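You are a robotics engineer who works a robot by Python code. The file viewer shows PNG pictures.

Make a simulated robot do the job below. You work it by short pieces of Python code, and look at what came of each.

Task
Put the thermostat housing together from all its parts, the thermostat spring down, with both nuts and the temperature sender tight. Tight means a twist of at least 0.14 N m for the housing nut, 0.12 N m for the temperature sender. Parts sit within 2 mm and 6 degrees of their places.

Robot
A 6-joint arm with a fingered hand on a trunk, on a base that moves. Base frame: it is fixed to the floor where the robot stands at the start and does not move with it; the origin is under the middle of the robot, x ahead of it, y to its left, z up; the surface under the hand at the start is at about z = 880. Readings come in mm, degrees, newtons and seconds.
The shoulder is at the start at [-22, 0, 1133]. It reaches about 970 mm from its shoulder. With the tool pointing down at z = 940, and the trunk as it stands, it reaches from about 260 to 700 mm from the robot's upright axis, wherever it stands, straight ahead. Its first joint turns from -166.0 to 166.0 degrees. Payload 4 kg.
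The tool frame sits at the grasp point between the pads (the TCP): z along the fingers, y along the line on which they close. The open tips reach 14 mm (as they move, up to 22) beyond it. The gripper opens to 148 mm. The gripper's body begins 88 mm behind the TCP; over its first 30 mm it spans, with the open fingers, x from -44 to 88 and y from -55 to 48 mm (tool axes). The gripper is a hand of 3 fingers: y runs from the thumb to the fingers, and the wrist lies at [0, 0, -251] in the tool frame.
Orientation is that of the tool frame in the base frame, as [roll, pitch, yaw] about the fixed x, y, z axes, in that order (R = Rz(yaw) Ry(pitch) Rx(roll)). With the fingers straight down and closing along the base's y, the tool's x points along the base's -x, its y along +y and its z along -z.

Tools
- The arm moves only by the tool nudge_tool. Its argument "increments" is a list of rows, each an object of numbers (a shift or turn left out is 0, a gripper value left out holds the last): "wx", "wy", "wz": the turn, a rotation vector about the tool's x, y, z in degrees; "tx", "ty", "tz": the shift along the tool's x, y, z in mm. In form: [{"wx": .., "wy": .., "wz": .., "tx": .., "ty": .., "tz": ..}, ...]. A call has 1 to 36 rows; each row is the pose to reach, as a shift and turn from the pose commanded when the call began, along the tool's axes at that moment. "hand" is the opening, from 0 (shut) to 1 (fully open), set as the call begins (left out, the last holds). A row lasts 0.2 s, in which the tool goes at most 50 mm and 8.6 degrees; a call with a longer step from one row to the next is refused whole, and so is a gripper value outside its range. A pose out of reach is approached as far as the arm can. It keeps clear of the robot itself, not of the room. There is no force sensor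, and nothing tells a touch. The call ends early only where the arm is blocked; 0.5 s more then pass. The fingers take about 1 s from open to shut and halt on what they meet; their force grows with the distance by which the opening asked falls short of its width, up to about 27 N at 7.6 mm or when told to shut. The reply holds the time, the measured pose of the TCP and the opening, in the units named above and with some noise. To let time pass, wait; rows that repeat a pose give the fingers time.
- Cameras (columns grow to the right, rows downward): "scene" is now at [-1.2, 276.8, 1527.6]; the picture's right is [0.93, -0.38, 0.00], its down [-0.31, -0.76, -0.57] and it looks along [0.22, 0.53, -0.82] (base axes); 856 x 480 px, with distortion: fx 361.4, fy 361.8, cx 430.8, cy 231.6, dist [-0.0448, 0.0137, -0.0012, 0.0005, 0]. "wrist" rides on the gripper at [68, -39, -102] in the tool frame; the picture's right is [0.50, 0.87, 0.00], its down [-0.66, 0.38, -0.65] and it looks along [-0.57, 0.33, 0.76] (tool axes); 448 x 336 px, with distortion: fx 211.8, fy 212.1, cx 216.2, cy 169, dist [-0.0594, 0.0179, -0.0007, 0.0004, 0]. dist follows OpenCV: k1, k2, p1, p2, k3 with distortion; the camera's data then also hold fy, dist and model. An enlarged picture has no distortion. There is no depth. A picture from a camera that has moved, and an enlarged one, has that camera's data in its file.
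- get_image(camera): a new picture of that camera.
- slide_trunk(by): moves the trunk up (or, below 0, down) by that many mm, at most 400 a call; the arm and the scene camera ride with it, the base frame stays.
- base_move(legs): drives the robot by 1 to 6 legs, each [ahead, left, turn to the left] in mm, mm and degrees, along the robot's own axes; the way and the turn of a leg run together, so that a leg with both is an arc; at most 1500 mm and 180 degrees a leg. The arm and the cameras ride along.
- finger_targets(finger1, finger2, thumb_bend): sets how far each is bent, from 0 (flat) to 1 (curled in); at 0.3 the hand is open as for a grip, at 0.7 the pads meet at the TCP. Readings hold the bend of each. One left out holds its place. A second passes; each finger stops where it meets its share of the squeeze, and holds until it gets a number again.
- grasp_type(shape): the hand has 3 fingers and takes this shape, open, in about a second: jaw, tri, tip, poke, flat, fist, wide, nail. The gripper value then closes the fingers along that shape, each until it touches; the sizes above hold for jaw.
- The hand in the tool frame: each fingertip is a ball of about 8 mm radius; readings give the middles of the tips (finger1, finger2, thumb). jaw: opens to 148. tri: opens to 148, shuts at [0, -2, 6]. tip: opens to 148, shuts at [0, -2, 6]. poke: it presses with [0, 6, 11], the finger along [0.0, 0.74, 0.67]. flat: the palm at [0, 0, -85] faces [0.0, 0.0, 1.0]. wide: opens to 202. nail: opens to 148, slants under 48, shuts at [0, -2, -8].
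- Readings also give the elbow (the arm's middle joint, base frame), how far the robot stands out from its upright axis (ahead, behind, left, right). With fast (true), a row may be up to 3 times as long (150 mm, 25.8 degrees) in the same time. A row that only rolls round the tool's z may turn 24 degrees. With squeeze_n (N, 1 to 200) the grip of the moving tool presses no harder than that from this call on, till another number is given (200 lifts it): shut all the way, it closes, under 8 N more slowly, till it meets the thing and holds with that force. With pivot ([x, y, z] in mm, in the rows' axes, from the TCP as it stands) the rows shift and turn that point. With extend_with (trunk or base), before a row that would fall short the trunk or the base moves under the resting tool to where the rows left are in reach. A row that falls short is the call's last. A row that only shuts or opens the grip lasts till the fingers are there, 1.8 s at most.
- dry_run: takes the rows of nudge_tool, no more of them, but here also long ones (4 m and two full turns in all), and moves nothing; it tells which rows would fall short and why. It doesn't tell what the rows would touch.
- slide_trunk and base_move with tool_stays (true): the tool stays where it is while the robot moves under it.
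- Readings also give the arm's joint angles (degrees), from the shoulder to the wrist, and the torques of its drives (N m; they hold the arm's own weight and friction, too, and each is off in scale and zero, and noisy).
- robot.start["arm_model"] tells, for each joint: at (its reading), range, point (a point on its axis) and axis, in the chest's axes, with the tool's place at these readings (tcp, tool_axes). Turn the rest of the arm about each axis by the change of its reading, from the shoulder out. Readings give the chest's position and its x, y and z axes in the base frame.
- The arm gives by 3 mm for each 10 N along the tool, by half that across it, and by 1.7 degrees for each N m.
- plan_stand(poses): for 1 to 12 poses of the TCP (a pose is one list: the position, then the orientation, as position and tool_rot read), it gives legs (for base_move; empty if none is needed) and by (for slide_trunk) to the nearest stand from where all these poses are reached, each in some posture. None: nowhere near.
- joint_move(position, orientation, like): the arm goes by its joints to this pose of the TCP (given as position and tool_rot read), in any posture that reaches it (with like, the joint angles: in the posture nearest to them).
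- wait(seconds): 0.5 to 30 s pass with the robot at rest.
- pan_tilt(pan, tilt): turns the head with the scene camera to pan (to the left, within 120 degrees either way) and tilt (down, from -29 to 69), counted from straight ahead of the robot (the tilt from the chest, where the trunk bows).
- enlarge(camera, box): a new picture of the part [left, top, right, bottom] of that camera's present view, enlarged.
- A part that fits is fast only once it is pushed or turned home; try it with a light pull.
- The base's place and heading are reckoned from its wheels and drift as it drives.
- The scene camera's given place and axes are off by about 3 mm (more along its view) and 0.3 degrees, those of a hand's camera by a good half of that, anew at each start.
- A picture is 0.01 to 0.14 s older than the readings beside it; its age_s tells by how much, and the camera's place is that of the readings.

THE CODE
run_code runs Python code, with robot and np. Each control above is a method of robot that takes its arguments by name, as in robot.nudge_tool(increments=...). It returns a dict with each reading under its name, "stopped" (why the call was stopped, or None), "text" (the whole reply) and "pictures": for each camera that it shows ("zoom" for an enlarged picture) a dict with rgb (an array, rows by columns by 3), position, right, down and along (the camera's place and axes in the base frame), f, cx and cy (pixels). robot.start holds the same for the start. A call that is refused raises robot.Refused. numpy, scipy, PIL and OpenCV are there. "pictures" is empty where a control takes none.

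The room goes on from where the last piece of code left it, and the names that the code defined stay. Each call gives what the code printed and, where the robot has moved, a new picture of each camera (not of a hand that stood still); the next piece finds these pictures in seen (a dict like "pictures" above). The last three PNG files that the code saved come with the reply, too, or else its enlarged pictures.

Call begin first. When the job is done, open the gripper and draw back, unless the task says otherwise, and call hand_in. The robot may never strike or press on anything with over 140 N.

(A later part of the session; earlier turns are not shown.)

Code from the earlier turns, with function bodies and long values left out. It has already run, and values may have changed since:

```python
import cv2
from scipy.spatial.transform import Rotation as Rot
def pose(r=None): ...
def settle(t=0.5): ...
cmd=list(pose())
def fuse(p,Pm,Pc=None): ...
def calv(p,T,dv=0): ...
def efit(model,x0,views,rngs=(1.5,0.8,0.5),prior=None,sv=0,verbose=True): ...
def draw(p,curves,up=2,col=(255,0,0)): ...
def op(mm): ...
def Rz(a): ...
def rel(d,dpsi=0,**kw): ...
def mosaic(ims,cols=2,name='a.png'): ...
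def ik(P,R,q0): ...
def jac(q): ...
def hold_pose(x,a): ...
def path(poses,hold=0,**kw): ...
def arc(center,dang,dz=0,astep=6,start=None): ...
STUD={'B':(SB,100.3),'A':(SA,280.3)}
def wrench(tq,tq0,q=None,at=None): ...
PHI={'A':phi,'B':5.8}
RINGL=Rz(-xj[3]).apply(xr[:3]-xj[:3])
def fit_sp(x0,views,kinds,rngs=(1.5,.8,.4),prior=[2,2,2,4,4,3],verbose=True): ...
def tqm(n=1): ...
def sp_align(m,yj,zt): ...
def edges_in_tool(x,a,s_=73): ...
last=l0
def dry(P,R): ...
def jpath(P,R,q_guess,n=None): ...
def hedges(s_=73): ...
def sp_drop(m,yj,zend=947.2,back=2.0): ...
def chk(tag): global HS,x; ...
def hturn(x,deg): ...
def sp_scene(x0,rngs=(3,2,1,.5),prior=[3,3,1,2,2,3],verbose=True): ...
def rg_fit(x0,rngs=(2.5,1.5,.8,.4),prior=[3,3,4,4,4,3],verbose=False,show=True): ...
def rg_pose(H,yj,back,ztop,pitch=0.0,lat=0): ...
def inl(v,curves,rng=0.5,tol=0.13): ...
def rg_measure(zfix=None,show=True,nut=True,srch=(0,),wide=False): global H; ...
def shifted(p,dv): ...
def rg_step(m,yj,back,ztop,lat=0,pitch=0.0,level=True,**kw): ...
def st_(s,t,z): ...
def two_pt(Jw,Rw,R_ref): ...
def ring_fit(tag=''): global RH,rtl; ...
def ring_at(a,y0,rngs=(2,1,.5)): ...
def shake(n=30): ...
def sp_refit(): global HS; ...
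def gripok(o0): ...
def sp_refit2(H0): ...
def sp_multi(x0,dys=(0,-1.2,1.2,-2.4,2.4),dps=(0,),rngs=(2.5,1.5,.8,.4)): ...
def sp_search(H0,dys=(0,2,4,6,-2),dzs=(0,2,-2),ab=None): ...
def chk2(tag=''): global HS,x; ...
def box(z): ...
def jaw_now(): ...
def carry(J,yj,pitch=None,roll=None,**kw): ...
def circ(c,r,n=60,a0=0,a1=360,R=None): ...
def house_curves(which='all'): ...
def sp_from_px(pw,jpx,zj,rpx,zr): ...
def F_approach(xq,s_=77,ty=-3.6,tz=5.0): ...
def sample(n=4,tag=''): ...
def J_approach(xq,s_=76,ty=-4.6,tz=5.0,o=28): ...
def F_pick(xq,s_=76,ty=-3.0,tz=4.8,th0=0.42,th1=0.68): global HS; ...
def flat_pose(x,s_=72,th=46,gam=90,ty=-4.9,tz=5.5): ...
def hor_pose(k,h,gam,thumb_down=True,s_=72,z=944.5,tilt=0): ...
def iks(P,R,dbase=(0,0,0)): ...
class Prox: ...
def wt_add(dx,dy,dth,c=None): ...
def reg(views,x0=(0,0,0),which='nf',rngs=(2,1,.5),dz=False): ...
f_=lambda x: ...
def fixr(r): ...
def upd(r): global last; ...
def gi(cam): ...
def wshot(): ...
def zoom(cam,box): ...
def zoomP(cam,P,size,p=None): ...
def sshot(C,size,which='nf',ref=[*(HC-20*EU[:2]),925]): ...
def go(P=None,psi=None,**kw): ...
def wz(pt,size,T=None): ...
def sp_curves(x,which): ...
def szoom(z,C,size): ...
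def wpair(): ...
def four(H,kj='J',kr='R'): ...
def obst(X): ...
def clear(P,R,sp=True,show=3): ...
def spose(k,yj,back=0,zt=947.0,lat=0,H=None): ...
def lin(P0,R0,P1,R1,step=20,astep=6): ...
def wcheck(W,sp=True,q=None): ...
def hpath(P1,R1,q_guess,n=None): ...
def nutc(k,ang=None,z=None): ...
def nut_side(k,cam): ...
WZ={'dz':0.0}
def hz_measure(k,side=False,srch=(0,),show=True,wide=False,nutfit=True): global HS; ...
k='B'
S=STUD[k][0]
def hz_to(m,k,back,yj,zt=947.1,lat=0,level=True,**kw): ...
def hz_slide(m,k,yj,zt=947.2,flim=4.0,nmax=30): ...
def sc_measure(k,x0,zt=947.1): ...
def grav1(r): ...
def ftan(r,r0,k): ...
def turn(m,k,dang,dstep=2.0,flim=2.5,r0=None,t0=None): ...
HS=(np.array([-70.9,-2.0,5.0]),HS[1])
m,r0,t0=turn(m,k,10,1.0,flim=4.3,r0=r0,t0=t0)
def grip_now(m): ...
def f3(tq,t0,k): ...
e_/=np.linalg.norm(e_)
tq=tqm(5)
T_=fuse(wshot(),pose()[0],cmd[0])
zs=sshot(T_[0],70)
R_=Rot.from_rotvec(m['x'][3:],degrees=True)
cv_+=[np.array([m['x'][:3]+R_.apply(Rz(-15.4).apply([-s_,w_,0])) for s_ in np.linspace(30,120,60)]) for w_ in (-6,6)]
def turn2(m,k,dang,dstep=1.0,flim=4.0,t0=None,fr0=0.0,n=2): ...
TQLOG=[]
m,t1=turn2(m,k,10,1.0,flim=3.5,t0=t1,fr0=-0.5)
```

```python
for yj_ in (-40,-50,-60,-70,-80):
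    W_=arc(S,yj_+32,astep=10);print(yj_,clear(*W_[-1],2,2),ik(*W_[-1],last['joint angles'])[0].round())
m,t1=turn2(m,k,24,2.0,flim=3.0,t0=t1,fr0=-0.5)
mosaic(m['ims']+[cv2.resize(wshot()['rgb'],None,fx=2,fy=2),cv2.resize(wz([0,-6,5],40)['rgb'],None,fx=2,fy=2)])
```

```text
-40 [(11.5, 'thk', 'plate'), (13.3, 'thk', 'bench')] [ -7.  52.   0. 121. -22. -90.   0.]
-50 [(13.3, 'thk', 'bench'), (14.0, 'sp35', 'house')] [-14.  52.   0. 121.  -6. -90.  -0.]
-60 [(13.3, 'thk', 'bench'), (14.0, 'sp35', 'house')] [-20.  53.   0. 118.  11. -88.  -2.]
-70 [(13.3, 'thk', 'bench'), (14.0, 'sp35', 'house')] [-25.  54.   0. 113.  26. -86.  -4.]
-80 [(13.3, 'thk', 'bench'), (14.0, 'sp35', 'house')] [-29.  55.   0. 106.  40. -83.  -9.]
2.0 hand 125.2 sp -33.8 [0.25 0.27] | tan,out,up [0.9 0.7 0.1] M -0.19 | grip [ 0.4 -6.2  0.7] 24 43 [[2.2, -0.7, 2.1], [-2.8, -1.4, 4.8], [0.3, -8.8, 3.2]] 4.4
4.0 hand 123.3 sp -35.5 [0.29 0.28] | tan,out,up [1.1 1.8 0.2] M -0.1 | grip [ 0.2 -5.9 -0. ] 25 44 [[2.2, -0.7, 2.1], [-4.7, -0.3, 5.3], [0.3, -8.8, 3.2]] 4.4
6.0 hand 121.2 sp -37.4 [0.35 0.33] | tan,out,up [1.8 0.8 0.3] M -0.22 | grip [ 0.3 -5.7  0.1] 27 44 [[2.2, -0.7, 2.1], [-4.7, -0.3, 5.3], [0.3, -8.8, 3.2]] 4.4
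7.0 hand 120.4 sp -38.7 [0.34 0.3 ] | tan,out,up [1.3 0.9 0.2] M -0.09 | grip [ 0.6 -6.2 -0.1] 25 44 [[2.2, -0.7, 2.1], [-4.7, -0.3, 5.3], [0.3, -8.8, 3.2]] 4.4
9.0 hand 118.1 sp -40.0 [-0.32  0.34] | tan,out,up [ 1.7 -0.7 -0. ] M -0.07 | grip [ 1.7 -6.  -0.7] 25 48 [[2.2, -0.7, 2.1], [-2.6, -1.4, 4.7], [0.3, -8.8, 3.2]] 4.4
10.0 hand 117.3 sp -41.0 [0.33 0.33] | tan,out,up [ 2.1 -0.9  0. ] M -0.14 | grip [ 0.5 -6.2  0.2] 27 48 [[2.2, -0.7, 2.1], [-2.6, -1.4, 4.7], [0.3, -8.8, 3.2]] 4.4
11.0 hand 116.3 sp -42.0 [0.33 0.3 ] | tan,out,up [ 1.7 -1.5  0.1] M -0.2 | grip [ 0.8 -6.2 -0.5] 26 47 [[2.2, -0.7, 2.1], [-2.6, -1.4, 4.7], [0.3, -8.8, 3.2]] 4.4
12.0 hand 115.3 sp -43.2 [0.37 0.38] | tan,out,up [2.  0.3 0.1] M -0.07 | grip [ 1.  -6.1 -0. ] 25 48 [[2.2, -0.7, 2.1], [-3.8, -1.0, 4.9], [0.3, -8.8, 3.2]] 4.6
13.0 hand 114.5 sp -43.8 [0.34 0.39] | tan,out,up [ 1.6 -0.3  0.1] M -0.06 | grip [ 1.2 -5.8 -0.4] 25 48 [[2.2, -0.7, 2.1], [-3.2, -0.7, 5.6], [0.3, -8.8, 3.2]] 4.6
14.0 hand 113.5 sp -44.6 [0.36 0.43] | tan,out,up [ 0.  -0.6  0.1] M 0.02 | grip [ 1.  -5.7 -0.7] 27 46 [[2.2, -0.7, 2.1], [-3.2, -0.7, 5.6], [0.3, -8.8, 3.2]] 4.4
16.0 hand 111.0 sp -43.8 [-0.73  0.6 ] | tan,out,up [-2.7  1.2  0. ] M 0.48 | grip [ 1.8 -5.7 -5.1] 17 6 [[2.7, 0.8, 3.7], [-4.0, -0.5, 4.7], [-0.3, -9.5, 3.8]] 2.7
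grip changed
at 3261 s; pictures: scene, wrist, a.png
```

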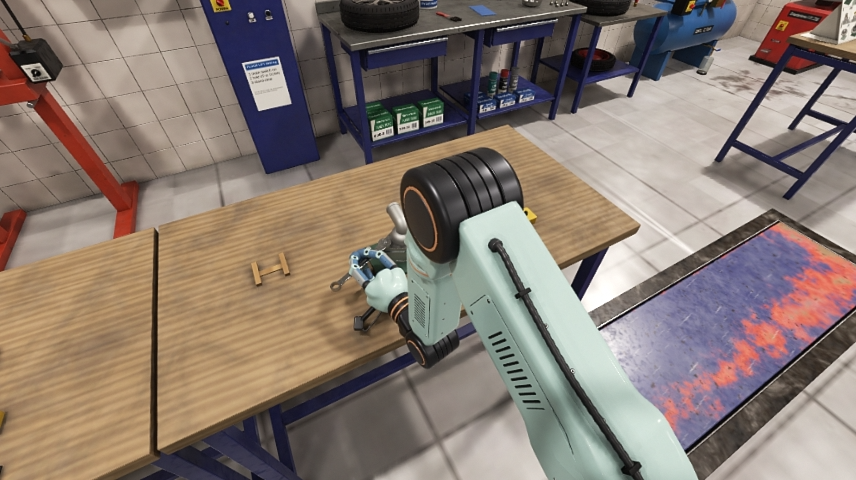

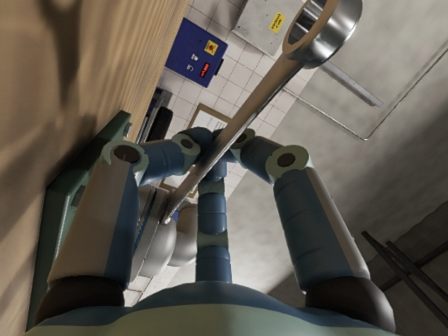

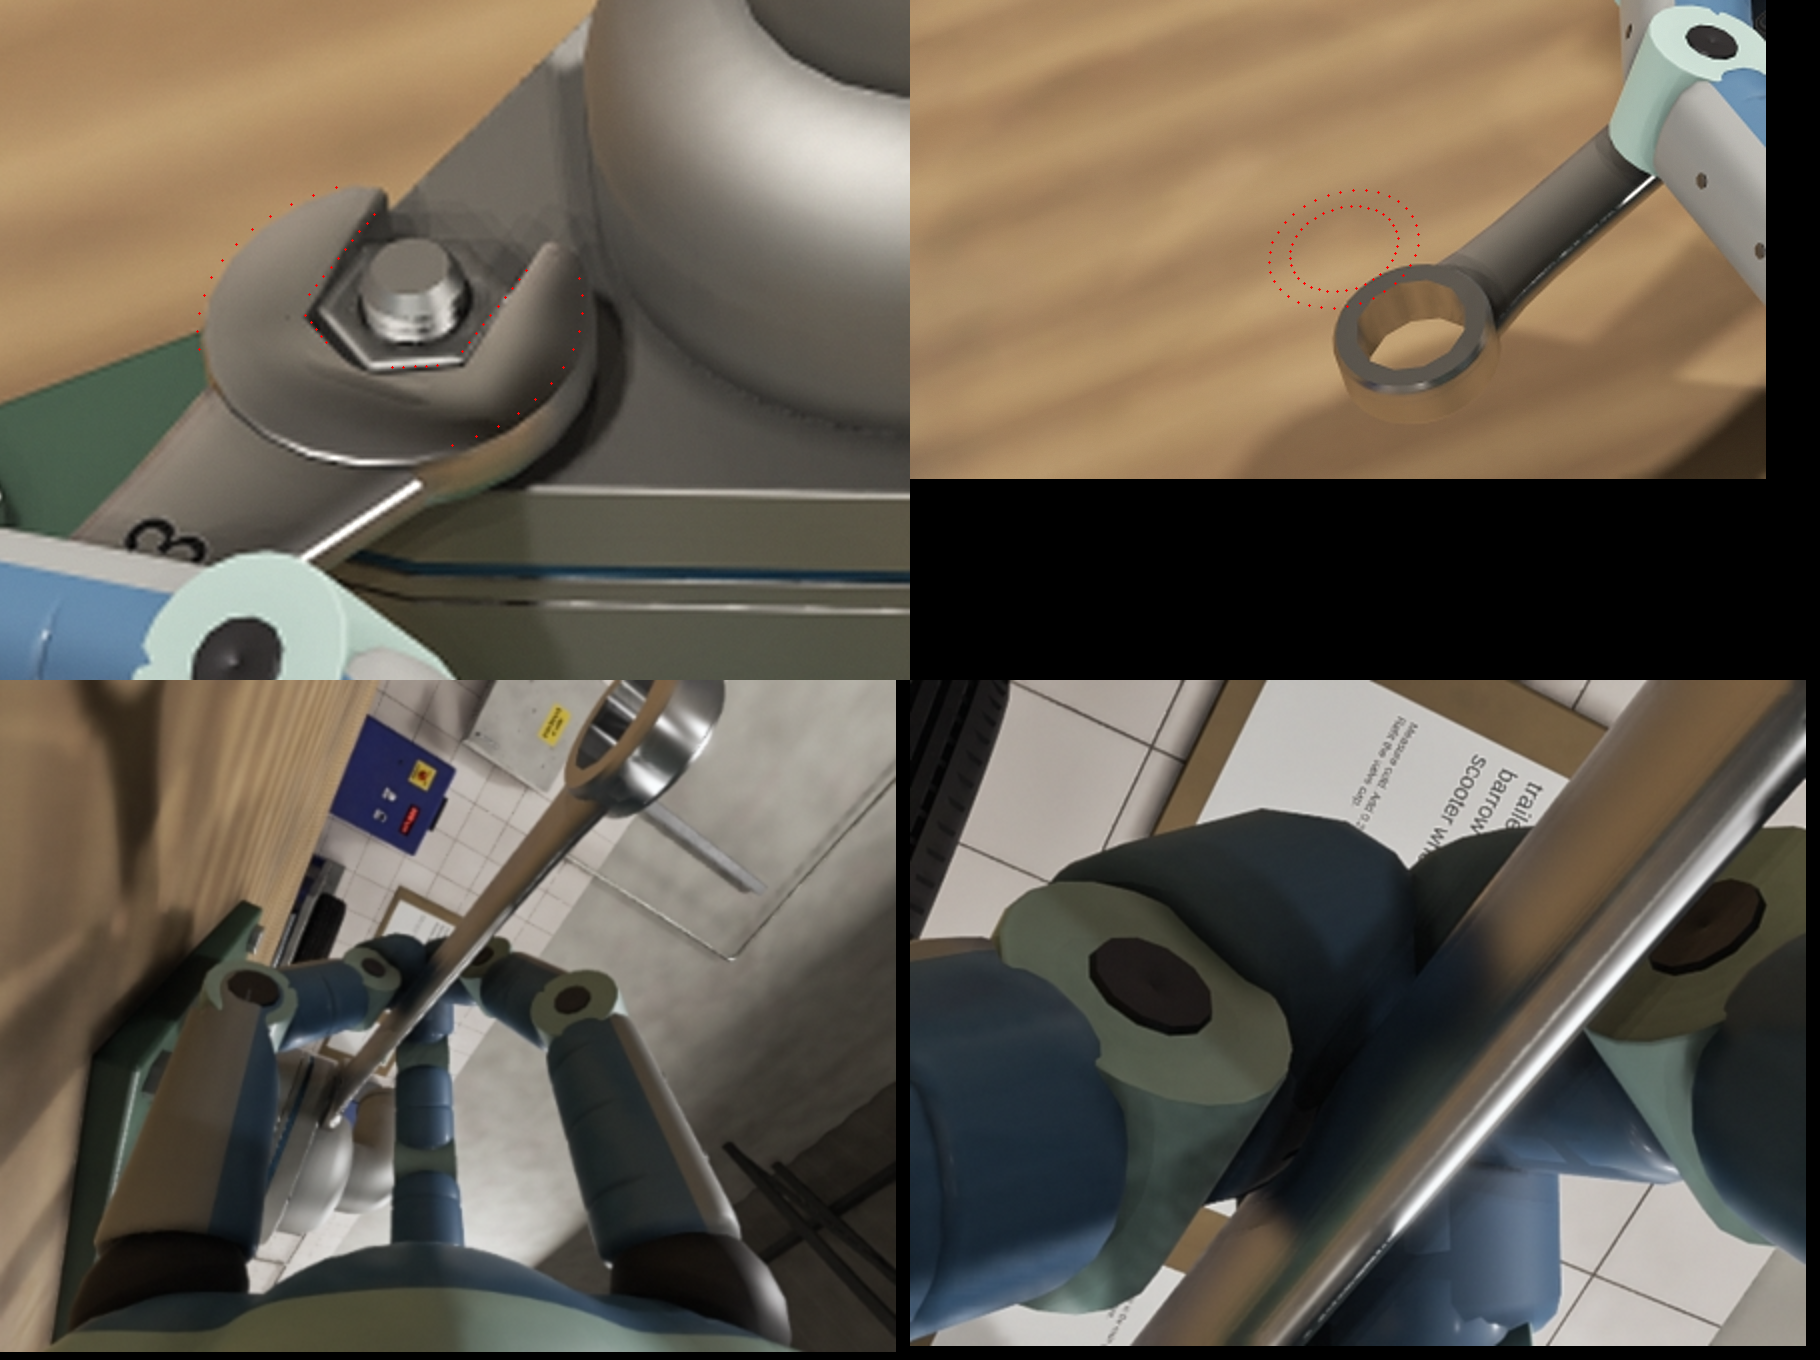

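```python
T_=[]
for i in range(8): T_.append(np.array(settle(0.5)['joint torques']))
tb=np.mean(T_,0);print(tb.round(2),np.std(T_,0).round(2),last['fingertips'],last['joint angles'])
_l=last
for k_,y_,r_,tq_ in TQLOG[-12:]:
    last=r_;tb2=tb.copy();tb2[0]+=grav1(r_)-grav1(_l)
    print(round(y_,1),r_['joint angles'],tq_.round(2),f3(tq_,tb2,'B').round(1),wrench(tq_,tb2,at=[*S[:2],944]).round(2))
last=_l
zs=sshot([335,635,945],150)
mosaic([cv2.resize(zs['rgb'],None,fx=1.6,fy=1.6),cv2.resize(wz([-72,-6,5],44)['rgb'],None,fx=2,fy=2)],cols=1)
```

```text
[ -0.02 -19.01  -0.02  -1.14  -0.08  -1.41   0.  ] [0.08 0.08 0.06 0.07 0.01 0.02 0.02] [[2.7, 0.8, 3.7], [-4.0, -0.5, 4.7], [-0.3, -9.5, 3.8]] [-12.3, 52.0, 0.0, 121.2, -8.5, -90.6, -0.4]
-32.1 [-1.6, 51.7, 0.0, 120.0, -35.5, -89.2, 1.7] [  0.16 -19.46   0.    -1.87   0.14  -1.44   0.02] [ 2.4 -0.9  0. ] [ 2.2   1.3  -0.14 -0.33]
-33.8 [-3.0, 51.6, 0.0, 120.6, -31.8, -89.5, 1.2] [ -0.34 -19.61  -0.13  -2.16   0.12  -1.45   0.  ] [ 3.7 -0.8  0.1] [ 2.77  2.41  0.01 -0.56]
-35.5 [-4.2, 51.8, 0.0, 120.9, -28.9, -90.2, 1.1] [ -0.96 -19.43  -0.02  -2.16  -0.2   -1.48   0.02] [3.9 0.3 0.2] [ 2.59  3.15 -0.   -0.48]
-37.4 [-5.6, 51.8, 0.0, 121.3, -25.3, -90.5, 0.7] [ -0.56 -19.75  -0.06  -2.54   0.06  -1.48   0.  ] [ 4.5 -0.6  0.2] [ 3.59  2.77  0.09 -0.6 ]
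-38.7 [-6.1, 51.5, 0.0, 121.4, -24.0, -90.0, 0.5] [ -0.46 -19.73  -0.06  -2.41   0.02  -1.46   0.  ] [ 4.  -0.5  0.2] [ 3.34  2.36  0.02 -0.48]
-40.0 [-7.5, 51.6, 0.0, 121.6, -20.5, -90.3, 0.3] [  0.47 -19.58  -0.03  -2.84   0.38  -1.43  -0.01] [ 4.5 -2.1 -0.1] [ 4.61  1.02 -0.13 -0.46]
-41.0 [-8.1, 51.6, 0.0, 121.7, -18.9, -90.3, 0.3] [  0.54 -19.88  -0.03  -2.92   0.45  -1.42  -0.01] [ 4.8 -2.4 -0. ] [ 4.98  1.04 -0.1  -0.53]
-42.0 [-8.8, 51.6, 0.0, 121.8, -17.3, -90.3, 0.3] [  0.93 -19.8    0.01  -2.92   0.62  -1.48   0.  ] [ 4.4 -2.9  0.1] [ 4.99  0.51 -0.11 -0.59]
-43.2 [-9.5, 51.8, 0.0, 121.6, -15.7, -90.7, -0.2] [ -0.09 -19.66   0.02  -2.83   0.13  -1.46   0.  ] [ 4.6 -1.2  0.1] [ 4.43  1.74 -0.05 -0.47]
-43.8 [-10.1, 51.8, 0.0, 121.7, -14.2, -90.7, -0.2] [  0.38 -19.77  -0.06  -2.74   0.31  -1.45  -0.02] [ 4.3 -1.7  0.1] [ 4.34  0.93  0.01 -0.46]
-44.6 [-10.7, 51.9, 0.0, 121.5, -12.6, -90.6, -0.3] [  0.78 -19.44   0.08  -2.26   0.42  -1.46   0.  ] [ 2.7 -2.   0. ] [ 3.22  0.   -0.11 -0.38]
-43.8 [-12.3, 52.0, 0.0, 121.2, -8.5, -90.6, -0.4] [  0.09 -19.04  -0.04  -1.13  -0.08  -1.41  -0.  ] [-0.1 -0.1 -0. ] [ 0.03 -0.26  0.02  0.06]
at 3265 s; pictures: scene, wrist, a.png
```

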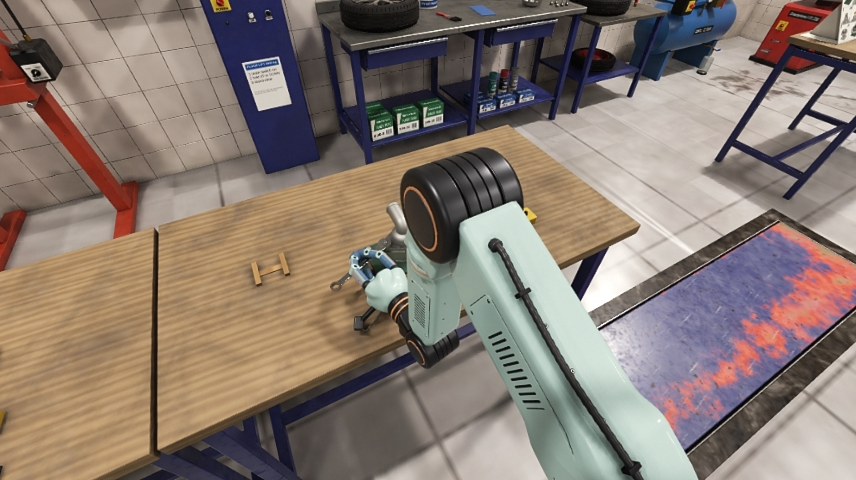

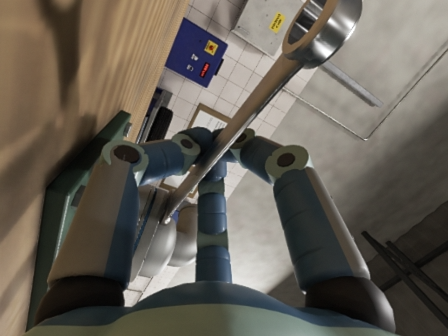

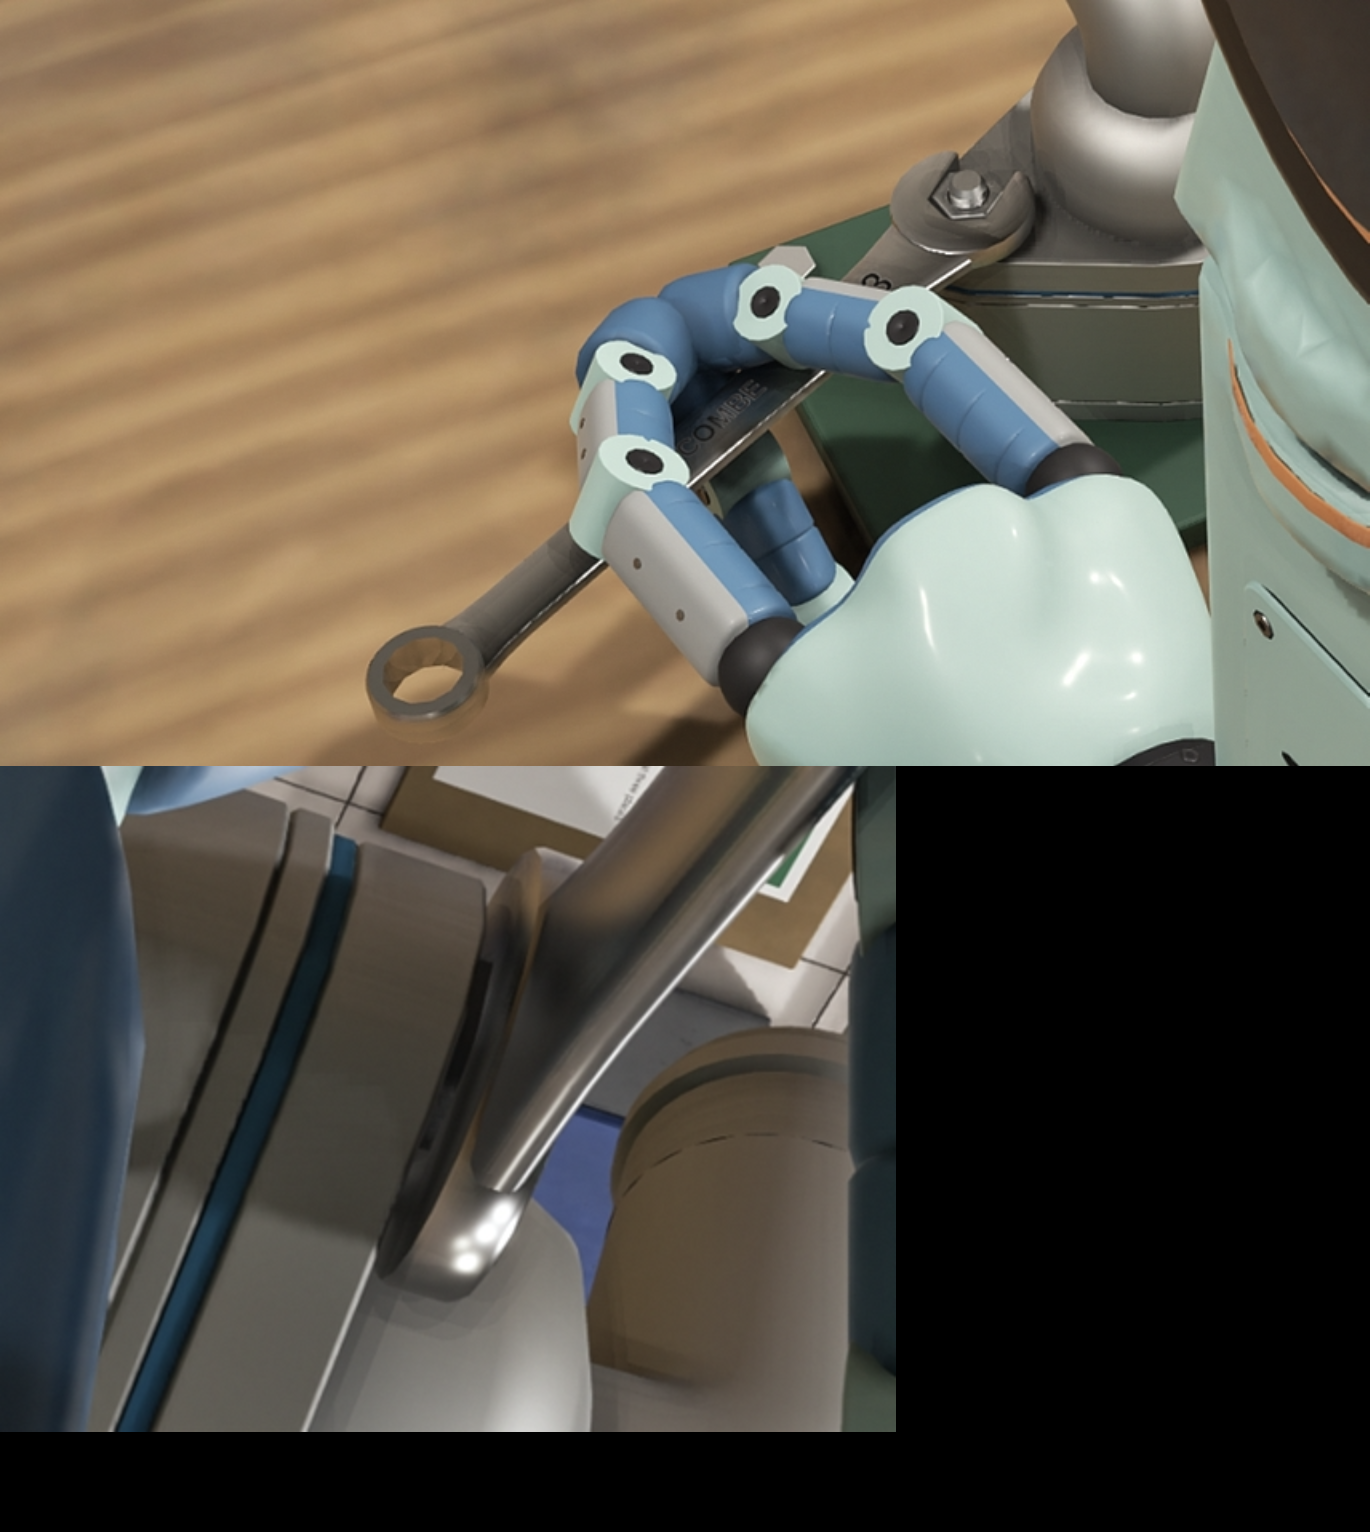

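```python
def nut_angle(k,j=None,srch=range(0,60,10)):
    S=STUD[k][0];j=j or sshot([S[0],S[1],946],50);U,V=np.array(j['right']),np.array(j['down']);out=[]
    for a0 in srch:
      for du,dw in ((0,0),(.5,0),(-.5,0),(0,.5),(0,-.5)):
        mv=lambda y:[(P-y[0]*U-y[1]*V,T_,p_,m_) for P,T_,p_,m_ in nutc(k,y[2])]
        d,_=efit(lambda y,vi:mv(y),[du,dw,a0],[j],rngs=(0.7,.4,.25),prior=[1,1,10],verbose=False);out.append((inl(j,mv(d),.4,.1)-np.hypot(*d[:2]),d[2]%60,d))
    out.sort(key=lambda t:-t[0]);d=out[0][2];print('nut',k,[(round(o[0],1),round(o[1],1)) for o in out[:5]]);return out[0][1],draw(shifted(j,d[0]*U+d[1]*V),nutc(k,d[2]),up=2)[140:820,400:1310]
ang,imn=nut_angle('B')
x0=np.r_[S[:2],946.5,0,0,-37.5];x0[:2]-=Rz(-37.5).apply([0.5,0,0])[:2]
T_=fuse(wshot(),pose()[0],cmd[0]);Hh=hold_pose(np.r_[x0[:3]+[0.5,0.6,0.55],x0[3:]],{'T':T_});x0w,a,b,sj,sr=four(Hh)
b=calv(zoomP('wrist',x0w[:3]+Rot.from_rotvec(x0w[3:],degrees=True).apply(RINGL),50,a['full']),a['T']);b=shifted(b,np.array([-0.5,-0.6,-0.55]));best=None
for dy in (-2,-1,0,1,2):
    for dp in (-1.5,0,1.5,3):
        xx=np.r_[x0[:3],(Rz(-37.5+dy)*Rot.from_euler('y',dp,degrees=True)).as_rotvec(degrees=True)]
        xx=fit_sp(xx,[sj,sr,b],'jrR',rngs=(1.5,.8,.4),prior=[1,1,.7,3,3,3],verbose=False);sc=(inl(sj,sp_curves(xx,'j'),.5,.2),inl(sr,sp_curves(xx,'r'),.5,.25),inl(b,sp_curves(xx,'R'),.6,.3))
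        if best is None or sum(sc)>best[0]: best=(sum(sc),xx,sc)
xx=best[1];print(best[2],xx[:3].round(2),Rot.from_rotvec(xx[3:],degrees=True).as_euler('xyz',degrees=True).round(1))
R_=Rot.from_rotvec(xx[3:],degrees=True)
print([T_[1].inv().apply(xx[:3]+[0.5,0.6,0.55]+R_.apply(Rz(-15.4).apply([-s_,0,-1.5]))-T_[0]).round(1) for s_ in (0,72,150)])
mosaic([imn,draw(sj,sp_curves(xx,'j'),up=2)[140:820,400:1310],draw(sr,sp_curves(xx,'r'),up=1),draw(b,sp_curves(xx,'R'))])
```

```text
nut B [(np.float64(25.6), np.float64(48.5)), (np.float64(24.6), np.float64(48.5)), (np.float64(24.6), np.float64(48.4)), (np.float64(24.6), np.float64(48.4)), (np.float64(23.6), np.float64(49.3))]
(31, 50, 43) [361.8  569.45 946.82] [  0.4  -1.7 -38.7]
[array([-69.5,  -4.1,   6.5]), array([  0.1,  -7.3, -12. ]), array([ 75.4, -10.7, -32. ])]
at 3265 s; pictures: a.png
```

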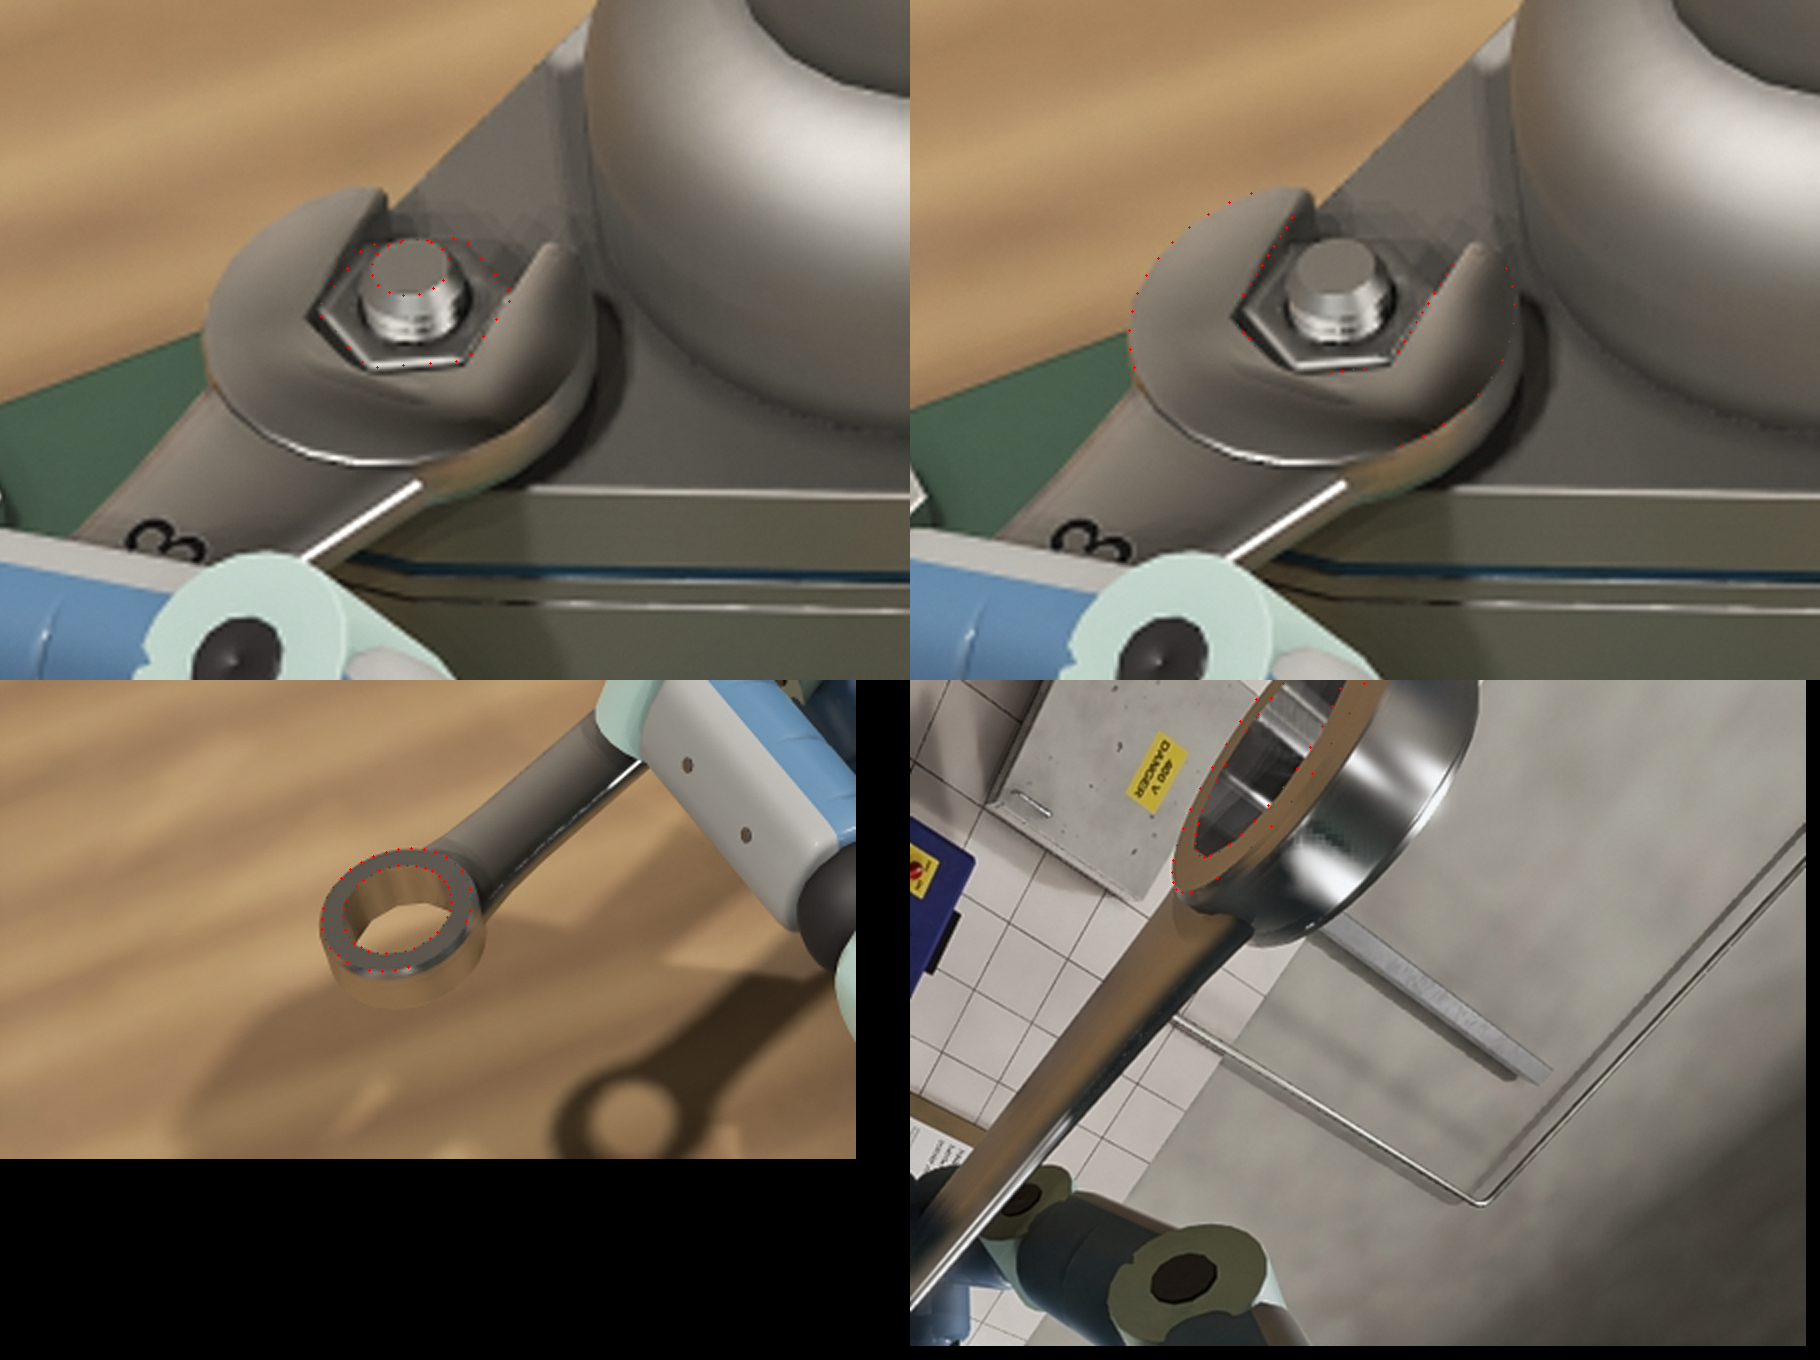

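```python
PHI['B']=48.5;P0,R0=cmd[0].copy(),cmd[1]
steps=[(0.5,1.5,0),(1.5,2.8,-1.5),(3,3,-4),(4.5,2.5,-7),(6,1.8,-10),(7,1,-13),(8,0.3,-16),(8.5,0,-19.5)]
W_=[(P0+R0.apply(s),R0) for s in steps];print(clear(*W_[-1],False,2))
r=path(W_,hold=1,hand=op(14),squeeze_n=14);print(r['fingertips'],r['opening'])
T_=[np.array(r['joint torques'])]+[np.array(settle(0.5)['joint torques']) for i in range(3)];tfree=np.mean(T_,0);rfree=dict(last);print(tfree.round(2),tb.round(2),last['joint angles'])
zs=sshot([335,635,945],150)
mosaic([cv2.resize(zs['rgb'],None,fx=1.6,fy=1.6),cv2.resize(wz([0,-6,5],40)['rgb'],None,fx=2,fy=2)],cols=1)
```

```text
[(13.3, 'thk', 'bench'), (14.5, 'cam', 'bench')]
[[12.6, 6.0, 6.1], [-13.1, 8.2, 6.4], [-0.9, -14.7, 5.9]] 14.7
[ -0.06 -18.48  -0.07  -0.68  -0.12  -1.42   0.  ] [ -0.02 -19.01  -0.02  -1.14  -0.08  -1.41   0.  ] [-13.2, 51.5, 0.0, 124.9, -7.7, -93.7, -0.9]
at 3268 s; pictures: scene, wrist, a.png
```

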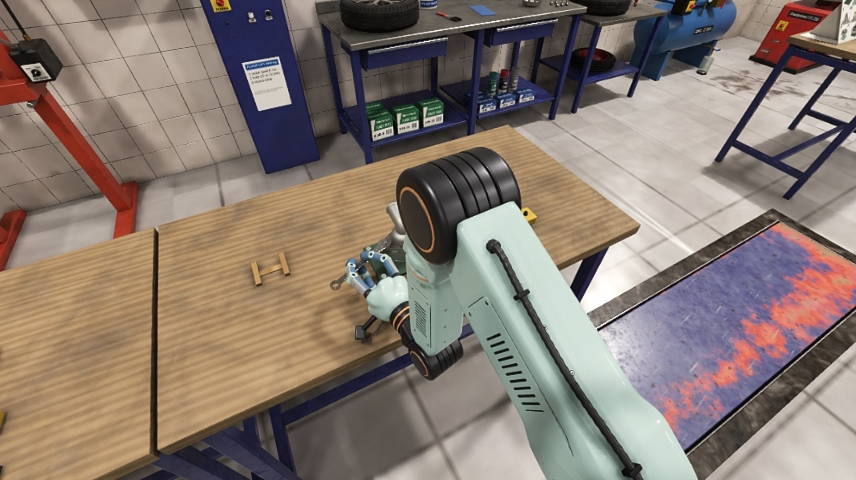

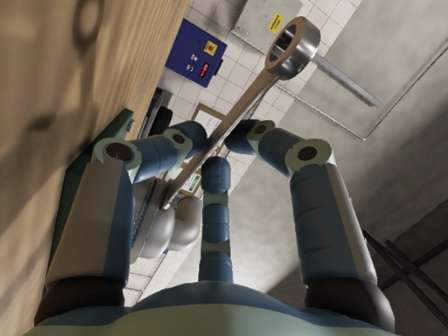

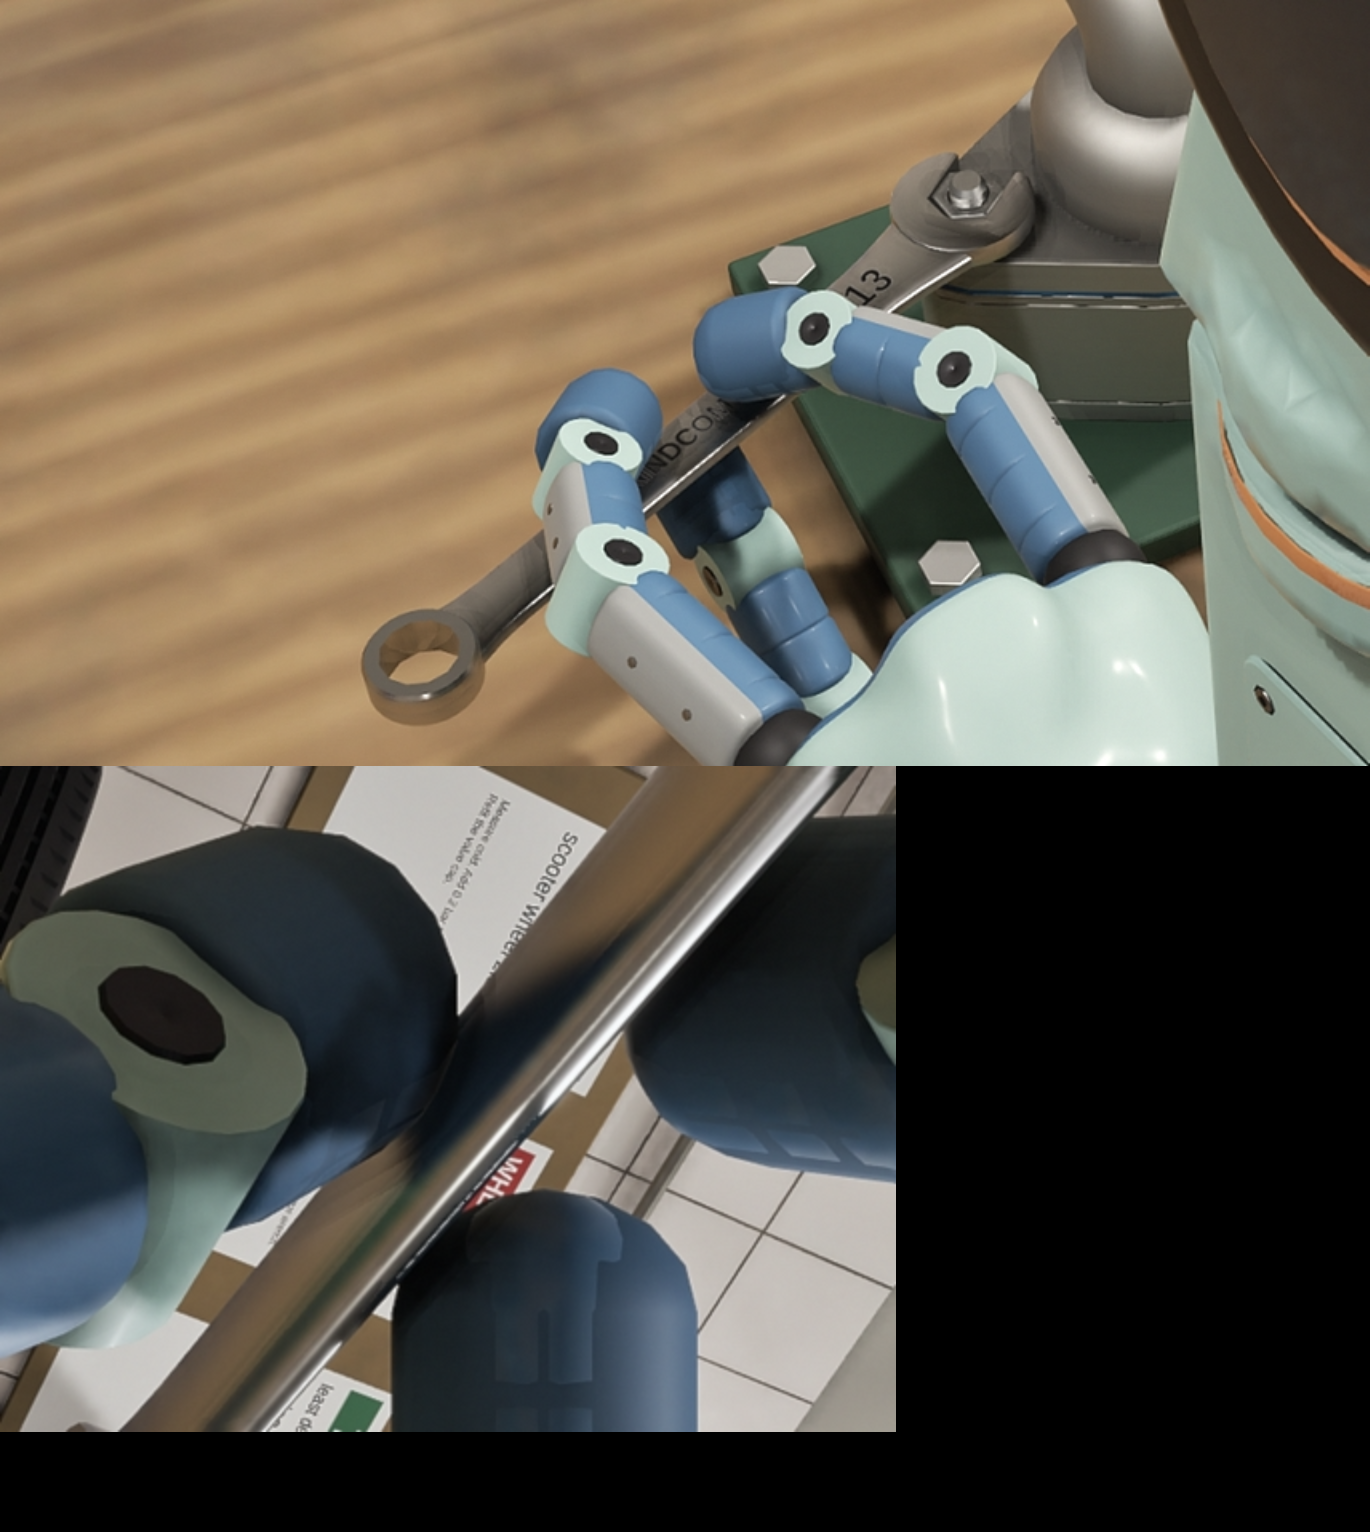

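```python
ALLOG=[]
def upd(r):
    global last
    r=fixr(r)
    if 'position' in r:
        last=r
        if 'joint torques' in r: ALLOG.append((r['time_s'],r['joint angles'],r['joint torques'],r['chest axes'],TAG[0]))
    return r
TAG=['contact']
def world_fit(x0,dys=(-1,0,1),dps=(-1.5,0,1.5),off=np.array([0.5,0.6,0.55])):
    T_=fuse(wshot(),pose()[0],cmd[0]);Hh=hold_pose(np.r_[x0[:3]+off,x0[3:]],{'T':T_});x0w,a,b,sj,sr=four(Hh);T_=a['T']
    b=calv(zoomP('wrist',x0w[:3]+Rot.from_rotvec(x0w[3:],degrees=True).apply(RINGL),46,a['full']),a['T']);b=shifted(b,-off);best=None;R0_=Rot.from_rotvec(x0[3:],degrees=True)
    for dy in dys:
        for dp in dps:
            xx=np.r_[x0[:3],(Rz(dy)*R0_*Rot.from_euler('y',dp,degrees=True)).as_rotvec(degrees=True)]
            xx=fit_sp(xx,[sj,sr,b],'jrR',rngs=(1.5,.8,.4),prior=[1,1,.7,3,3,3],verbose=False);sc=(inl(sj,sp_curves(xx,'j'),.5,.2),inl(sr,sp_curves(xx,'r'),.5,.25),inl(b,sp_curves(xx,'R'),.6,.3))
            if best is None or sum(sc)>best[0]: best=(sum(sc),xx,sc)
    xx=best[1];R_=Rot.from_rotvec(xx[3:],degrees=True);H=hold_pose(np.r_[xx[:3]+off,xx[3:]],{'T':T_});e=H[1].apply(Rz(-15.4).apply([-1,0,0]));C0=H[0]+H[1].apply([0,0,-1.5]);s_=-C0[0]/e[0]
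    print(best[2],xx[:3].round(2),R_.as_euler('xyz',degrees=True).round(1),'handle at x=0: s',round(s_,1),(C0+e*s_).round(1),'jaw',H[0].round(1),last['fingertips'],last['opening'])
    return xx,H,[draw(sj,sp_curves(xx,'j'),up=2)[140:820,400:1310],draw(a,sp_curves(x0w,'J')),draw(sr,sp_curves(xx,'r'),up=1),draw(b,sp_curves(xx,'R'))]
xx,Hh,ims=world_fit(xx);mosaic(ims)
```

```text
(26, 46, 28) [362.45 568.79 947.1 ] [ -0.3   0.  -38.9] handle at x=0: s 81.5 [ 0.  -5.8  5.1] jaw [-78.8  -2.9  25.7] [[12.6, 6.0, 6.1], [-13.1, 8.2, 6.4], [-0.9, -14.7, 5.9]] 13.9
at 3268 s; pictures: a.png
```

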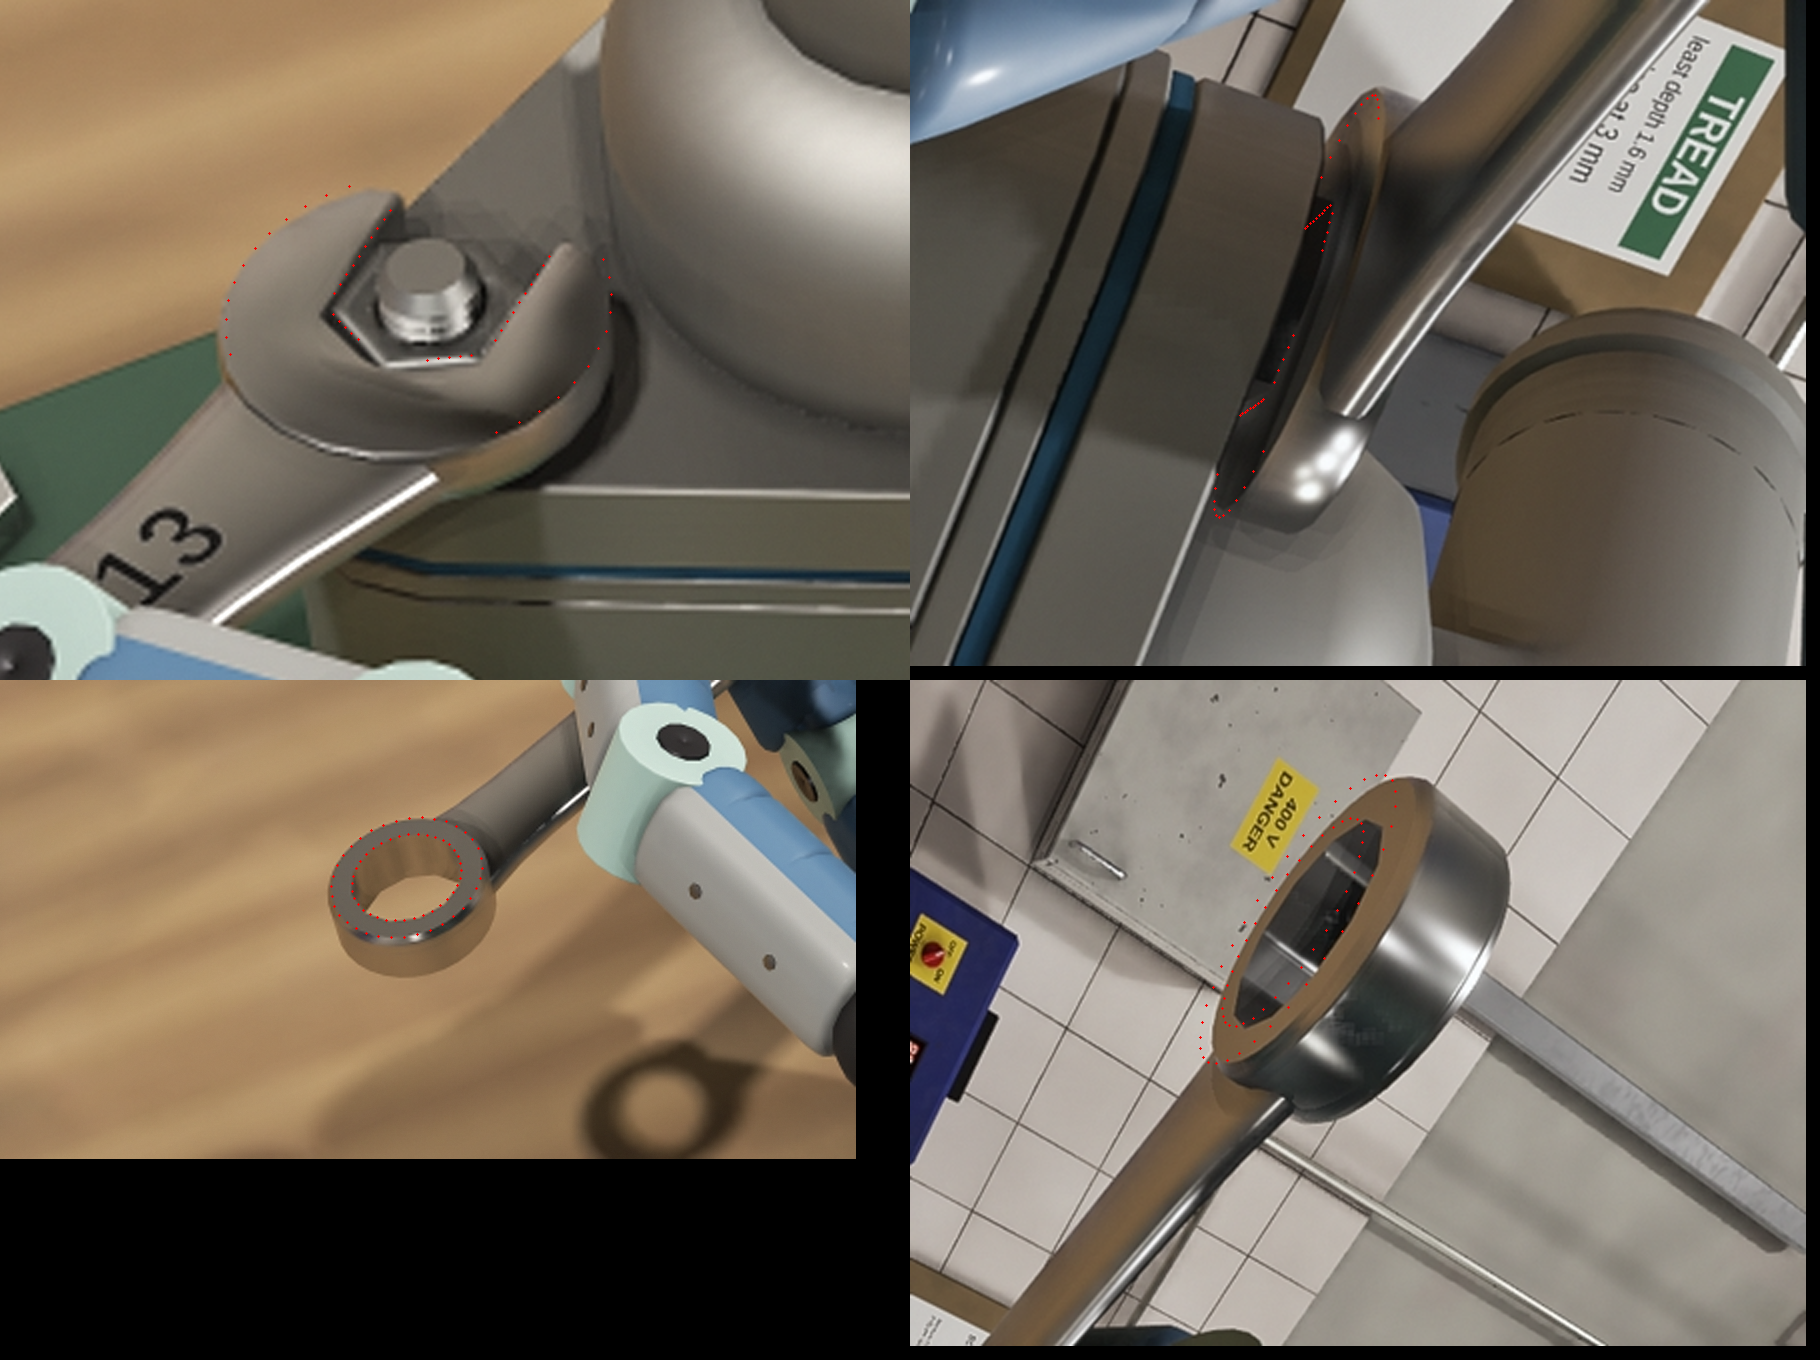

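```python
def hold_for(gam,s_=74,zc=6.0,y=-5.2):
    e=np.array([-np.sin(np.radians(gam)),0,np.cos(np.radians(gam))]);u=np.array([0,1.,0]);Rh=Rot.from_matrix(np.stack([e,np.cross(u,e),u],1))
    return (np.array([0,y,zc])+e*s_+u*1.5,Rh*Rz(15.4))
_H=HS
for gam in (75,65,55,45):
    HS=hold_for(gam);row=[]
    for h in (235,229,220,210,200,190,180,170,160,155):
        P_,R_=spose('A',h-164.6);c=min(clear(P_,R_,2,1)[0],clear(*spose('A',h-164.6,back=19),2,1)[0]);q=[q for q in iks(P_,R_) if q[5]<0 and abs(q[6])<100]
        row.append((h,c[0],c[1]+'/'+c[2],q[0][[3,4,5]].round().astype(int).tolist() if q else None))
    print(gam);[print('   ',r_) for r_ in row]
HS=_H
```

```text
75
    (235, -8.3, 'cam/rack', None)
    (229, -2.9, 'cam/rack', None)
    (220, -19.3, 'box/rack', None)
    (210, -21.3, 'wrist/rack', None)
    (200, 0.0, 'box/rack', [53, -108, -111])
    (190, 12.7, 'cam/bench', [71, -103, -103])
    (180, 9.9, 'sp35/house', [84, -96, -96])
    (170, 5.5, 'sp35/house', [96, -86, -91])
    (160, 0.7, 'sp35/house', [106, -74, -89])
    (155, -1.6, 'sp35/house', [110, -68, -88])
65
    (235, -1.3, 'body/rack', None)
    (229, -17.3, 'box/rack', None)
    (220, -21.3, 'box/rack', None)
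    (210, -1.5, 'box/rack', [48, -107, -113])
    (200, 12.7, 'cam/bench', [68, -103, -104])
    (190, 12.7, 'cam/bench', [83, -97, -97])
    (180, 9.9, 'sp35/house', [95, -87, -92])
    (170, 5.5, 'sp35/house', [105, -76, -89])
    (160, 0.7, 'sp35/house', [114, -62, -89])
    (155, -1.6, 'sp35/house', [117, -55, -90])
55
    (235, -20.0, 'box/rack', None)
    (229, -21.3, 'box/rack', None)
    (220, -5.7, 'box/rack', [42, -106, -114])
    (210, 12.7, 'cam/bench', [65, -104, -105])
    (200, 12.7, 'cam/bench', [81, -97, -98])
    (190, 12.7, 'cam/bench', [94, -88, -93])
    (180, 9.9, 'sp35/house', [105, -77, -90])
    (170, 5.5, 'sp35/house', [114, -64, -89])
    (160, 0.7, 'sp35/house', [121, -49, -91])
    (155, -1.6, 'sp35/house', [123, -41, -92])
45
    (235, -20.8, 'box/rack', None)
    (229, -7.8, 'box/rack', [38, -105, -114])
    (220, 12.7, 'body/rack', [61, -103, -106])
    (210, 12.7, 'cam/bench', [78, -98, -98])
    (200, 12.7, 'cam/bench', [92, -89, -93])
    (190, 12.7, 'cam/bench', [103, -78, -90])
    (180, 9.9, 'sp35/house', [113, -66, -89])
    (170, 5.5, 'sp35/house', [121, -51, -91])
    (160, 0.7, 'sp35/house', [126, -34, -94])
    (155, -1.6, 'sp35/house', [127, -25, -96])
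at 3268 s; pictures: none, as the robot has not moved
```

```python
import inspect
from PIL import Image
a=gi('scene');b=gi('wrist')
Image.fromarray(a['rgb']).save('/tmp/a.png');Image.fromarray(b['rgb']).save('/tmp/b.png')
j=sshot([370,525,946],300);Image.fromarray(j['rgb']).save('/tmp/c.png')
```

```text
at 3268 s; pictures: a.png, b.png, c.png
```

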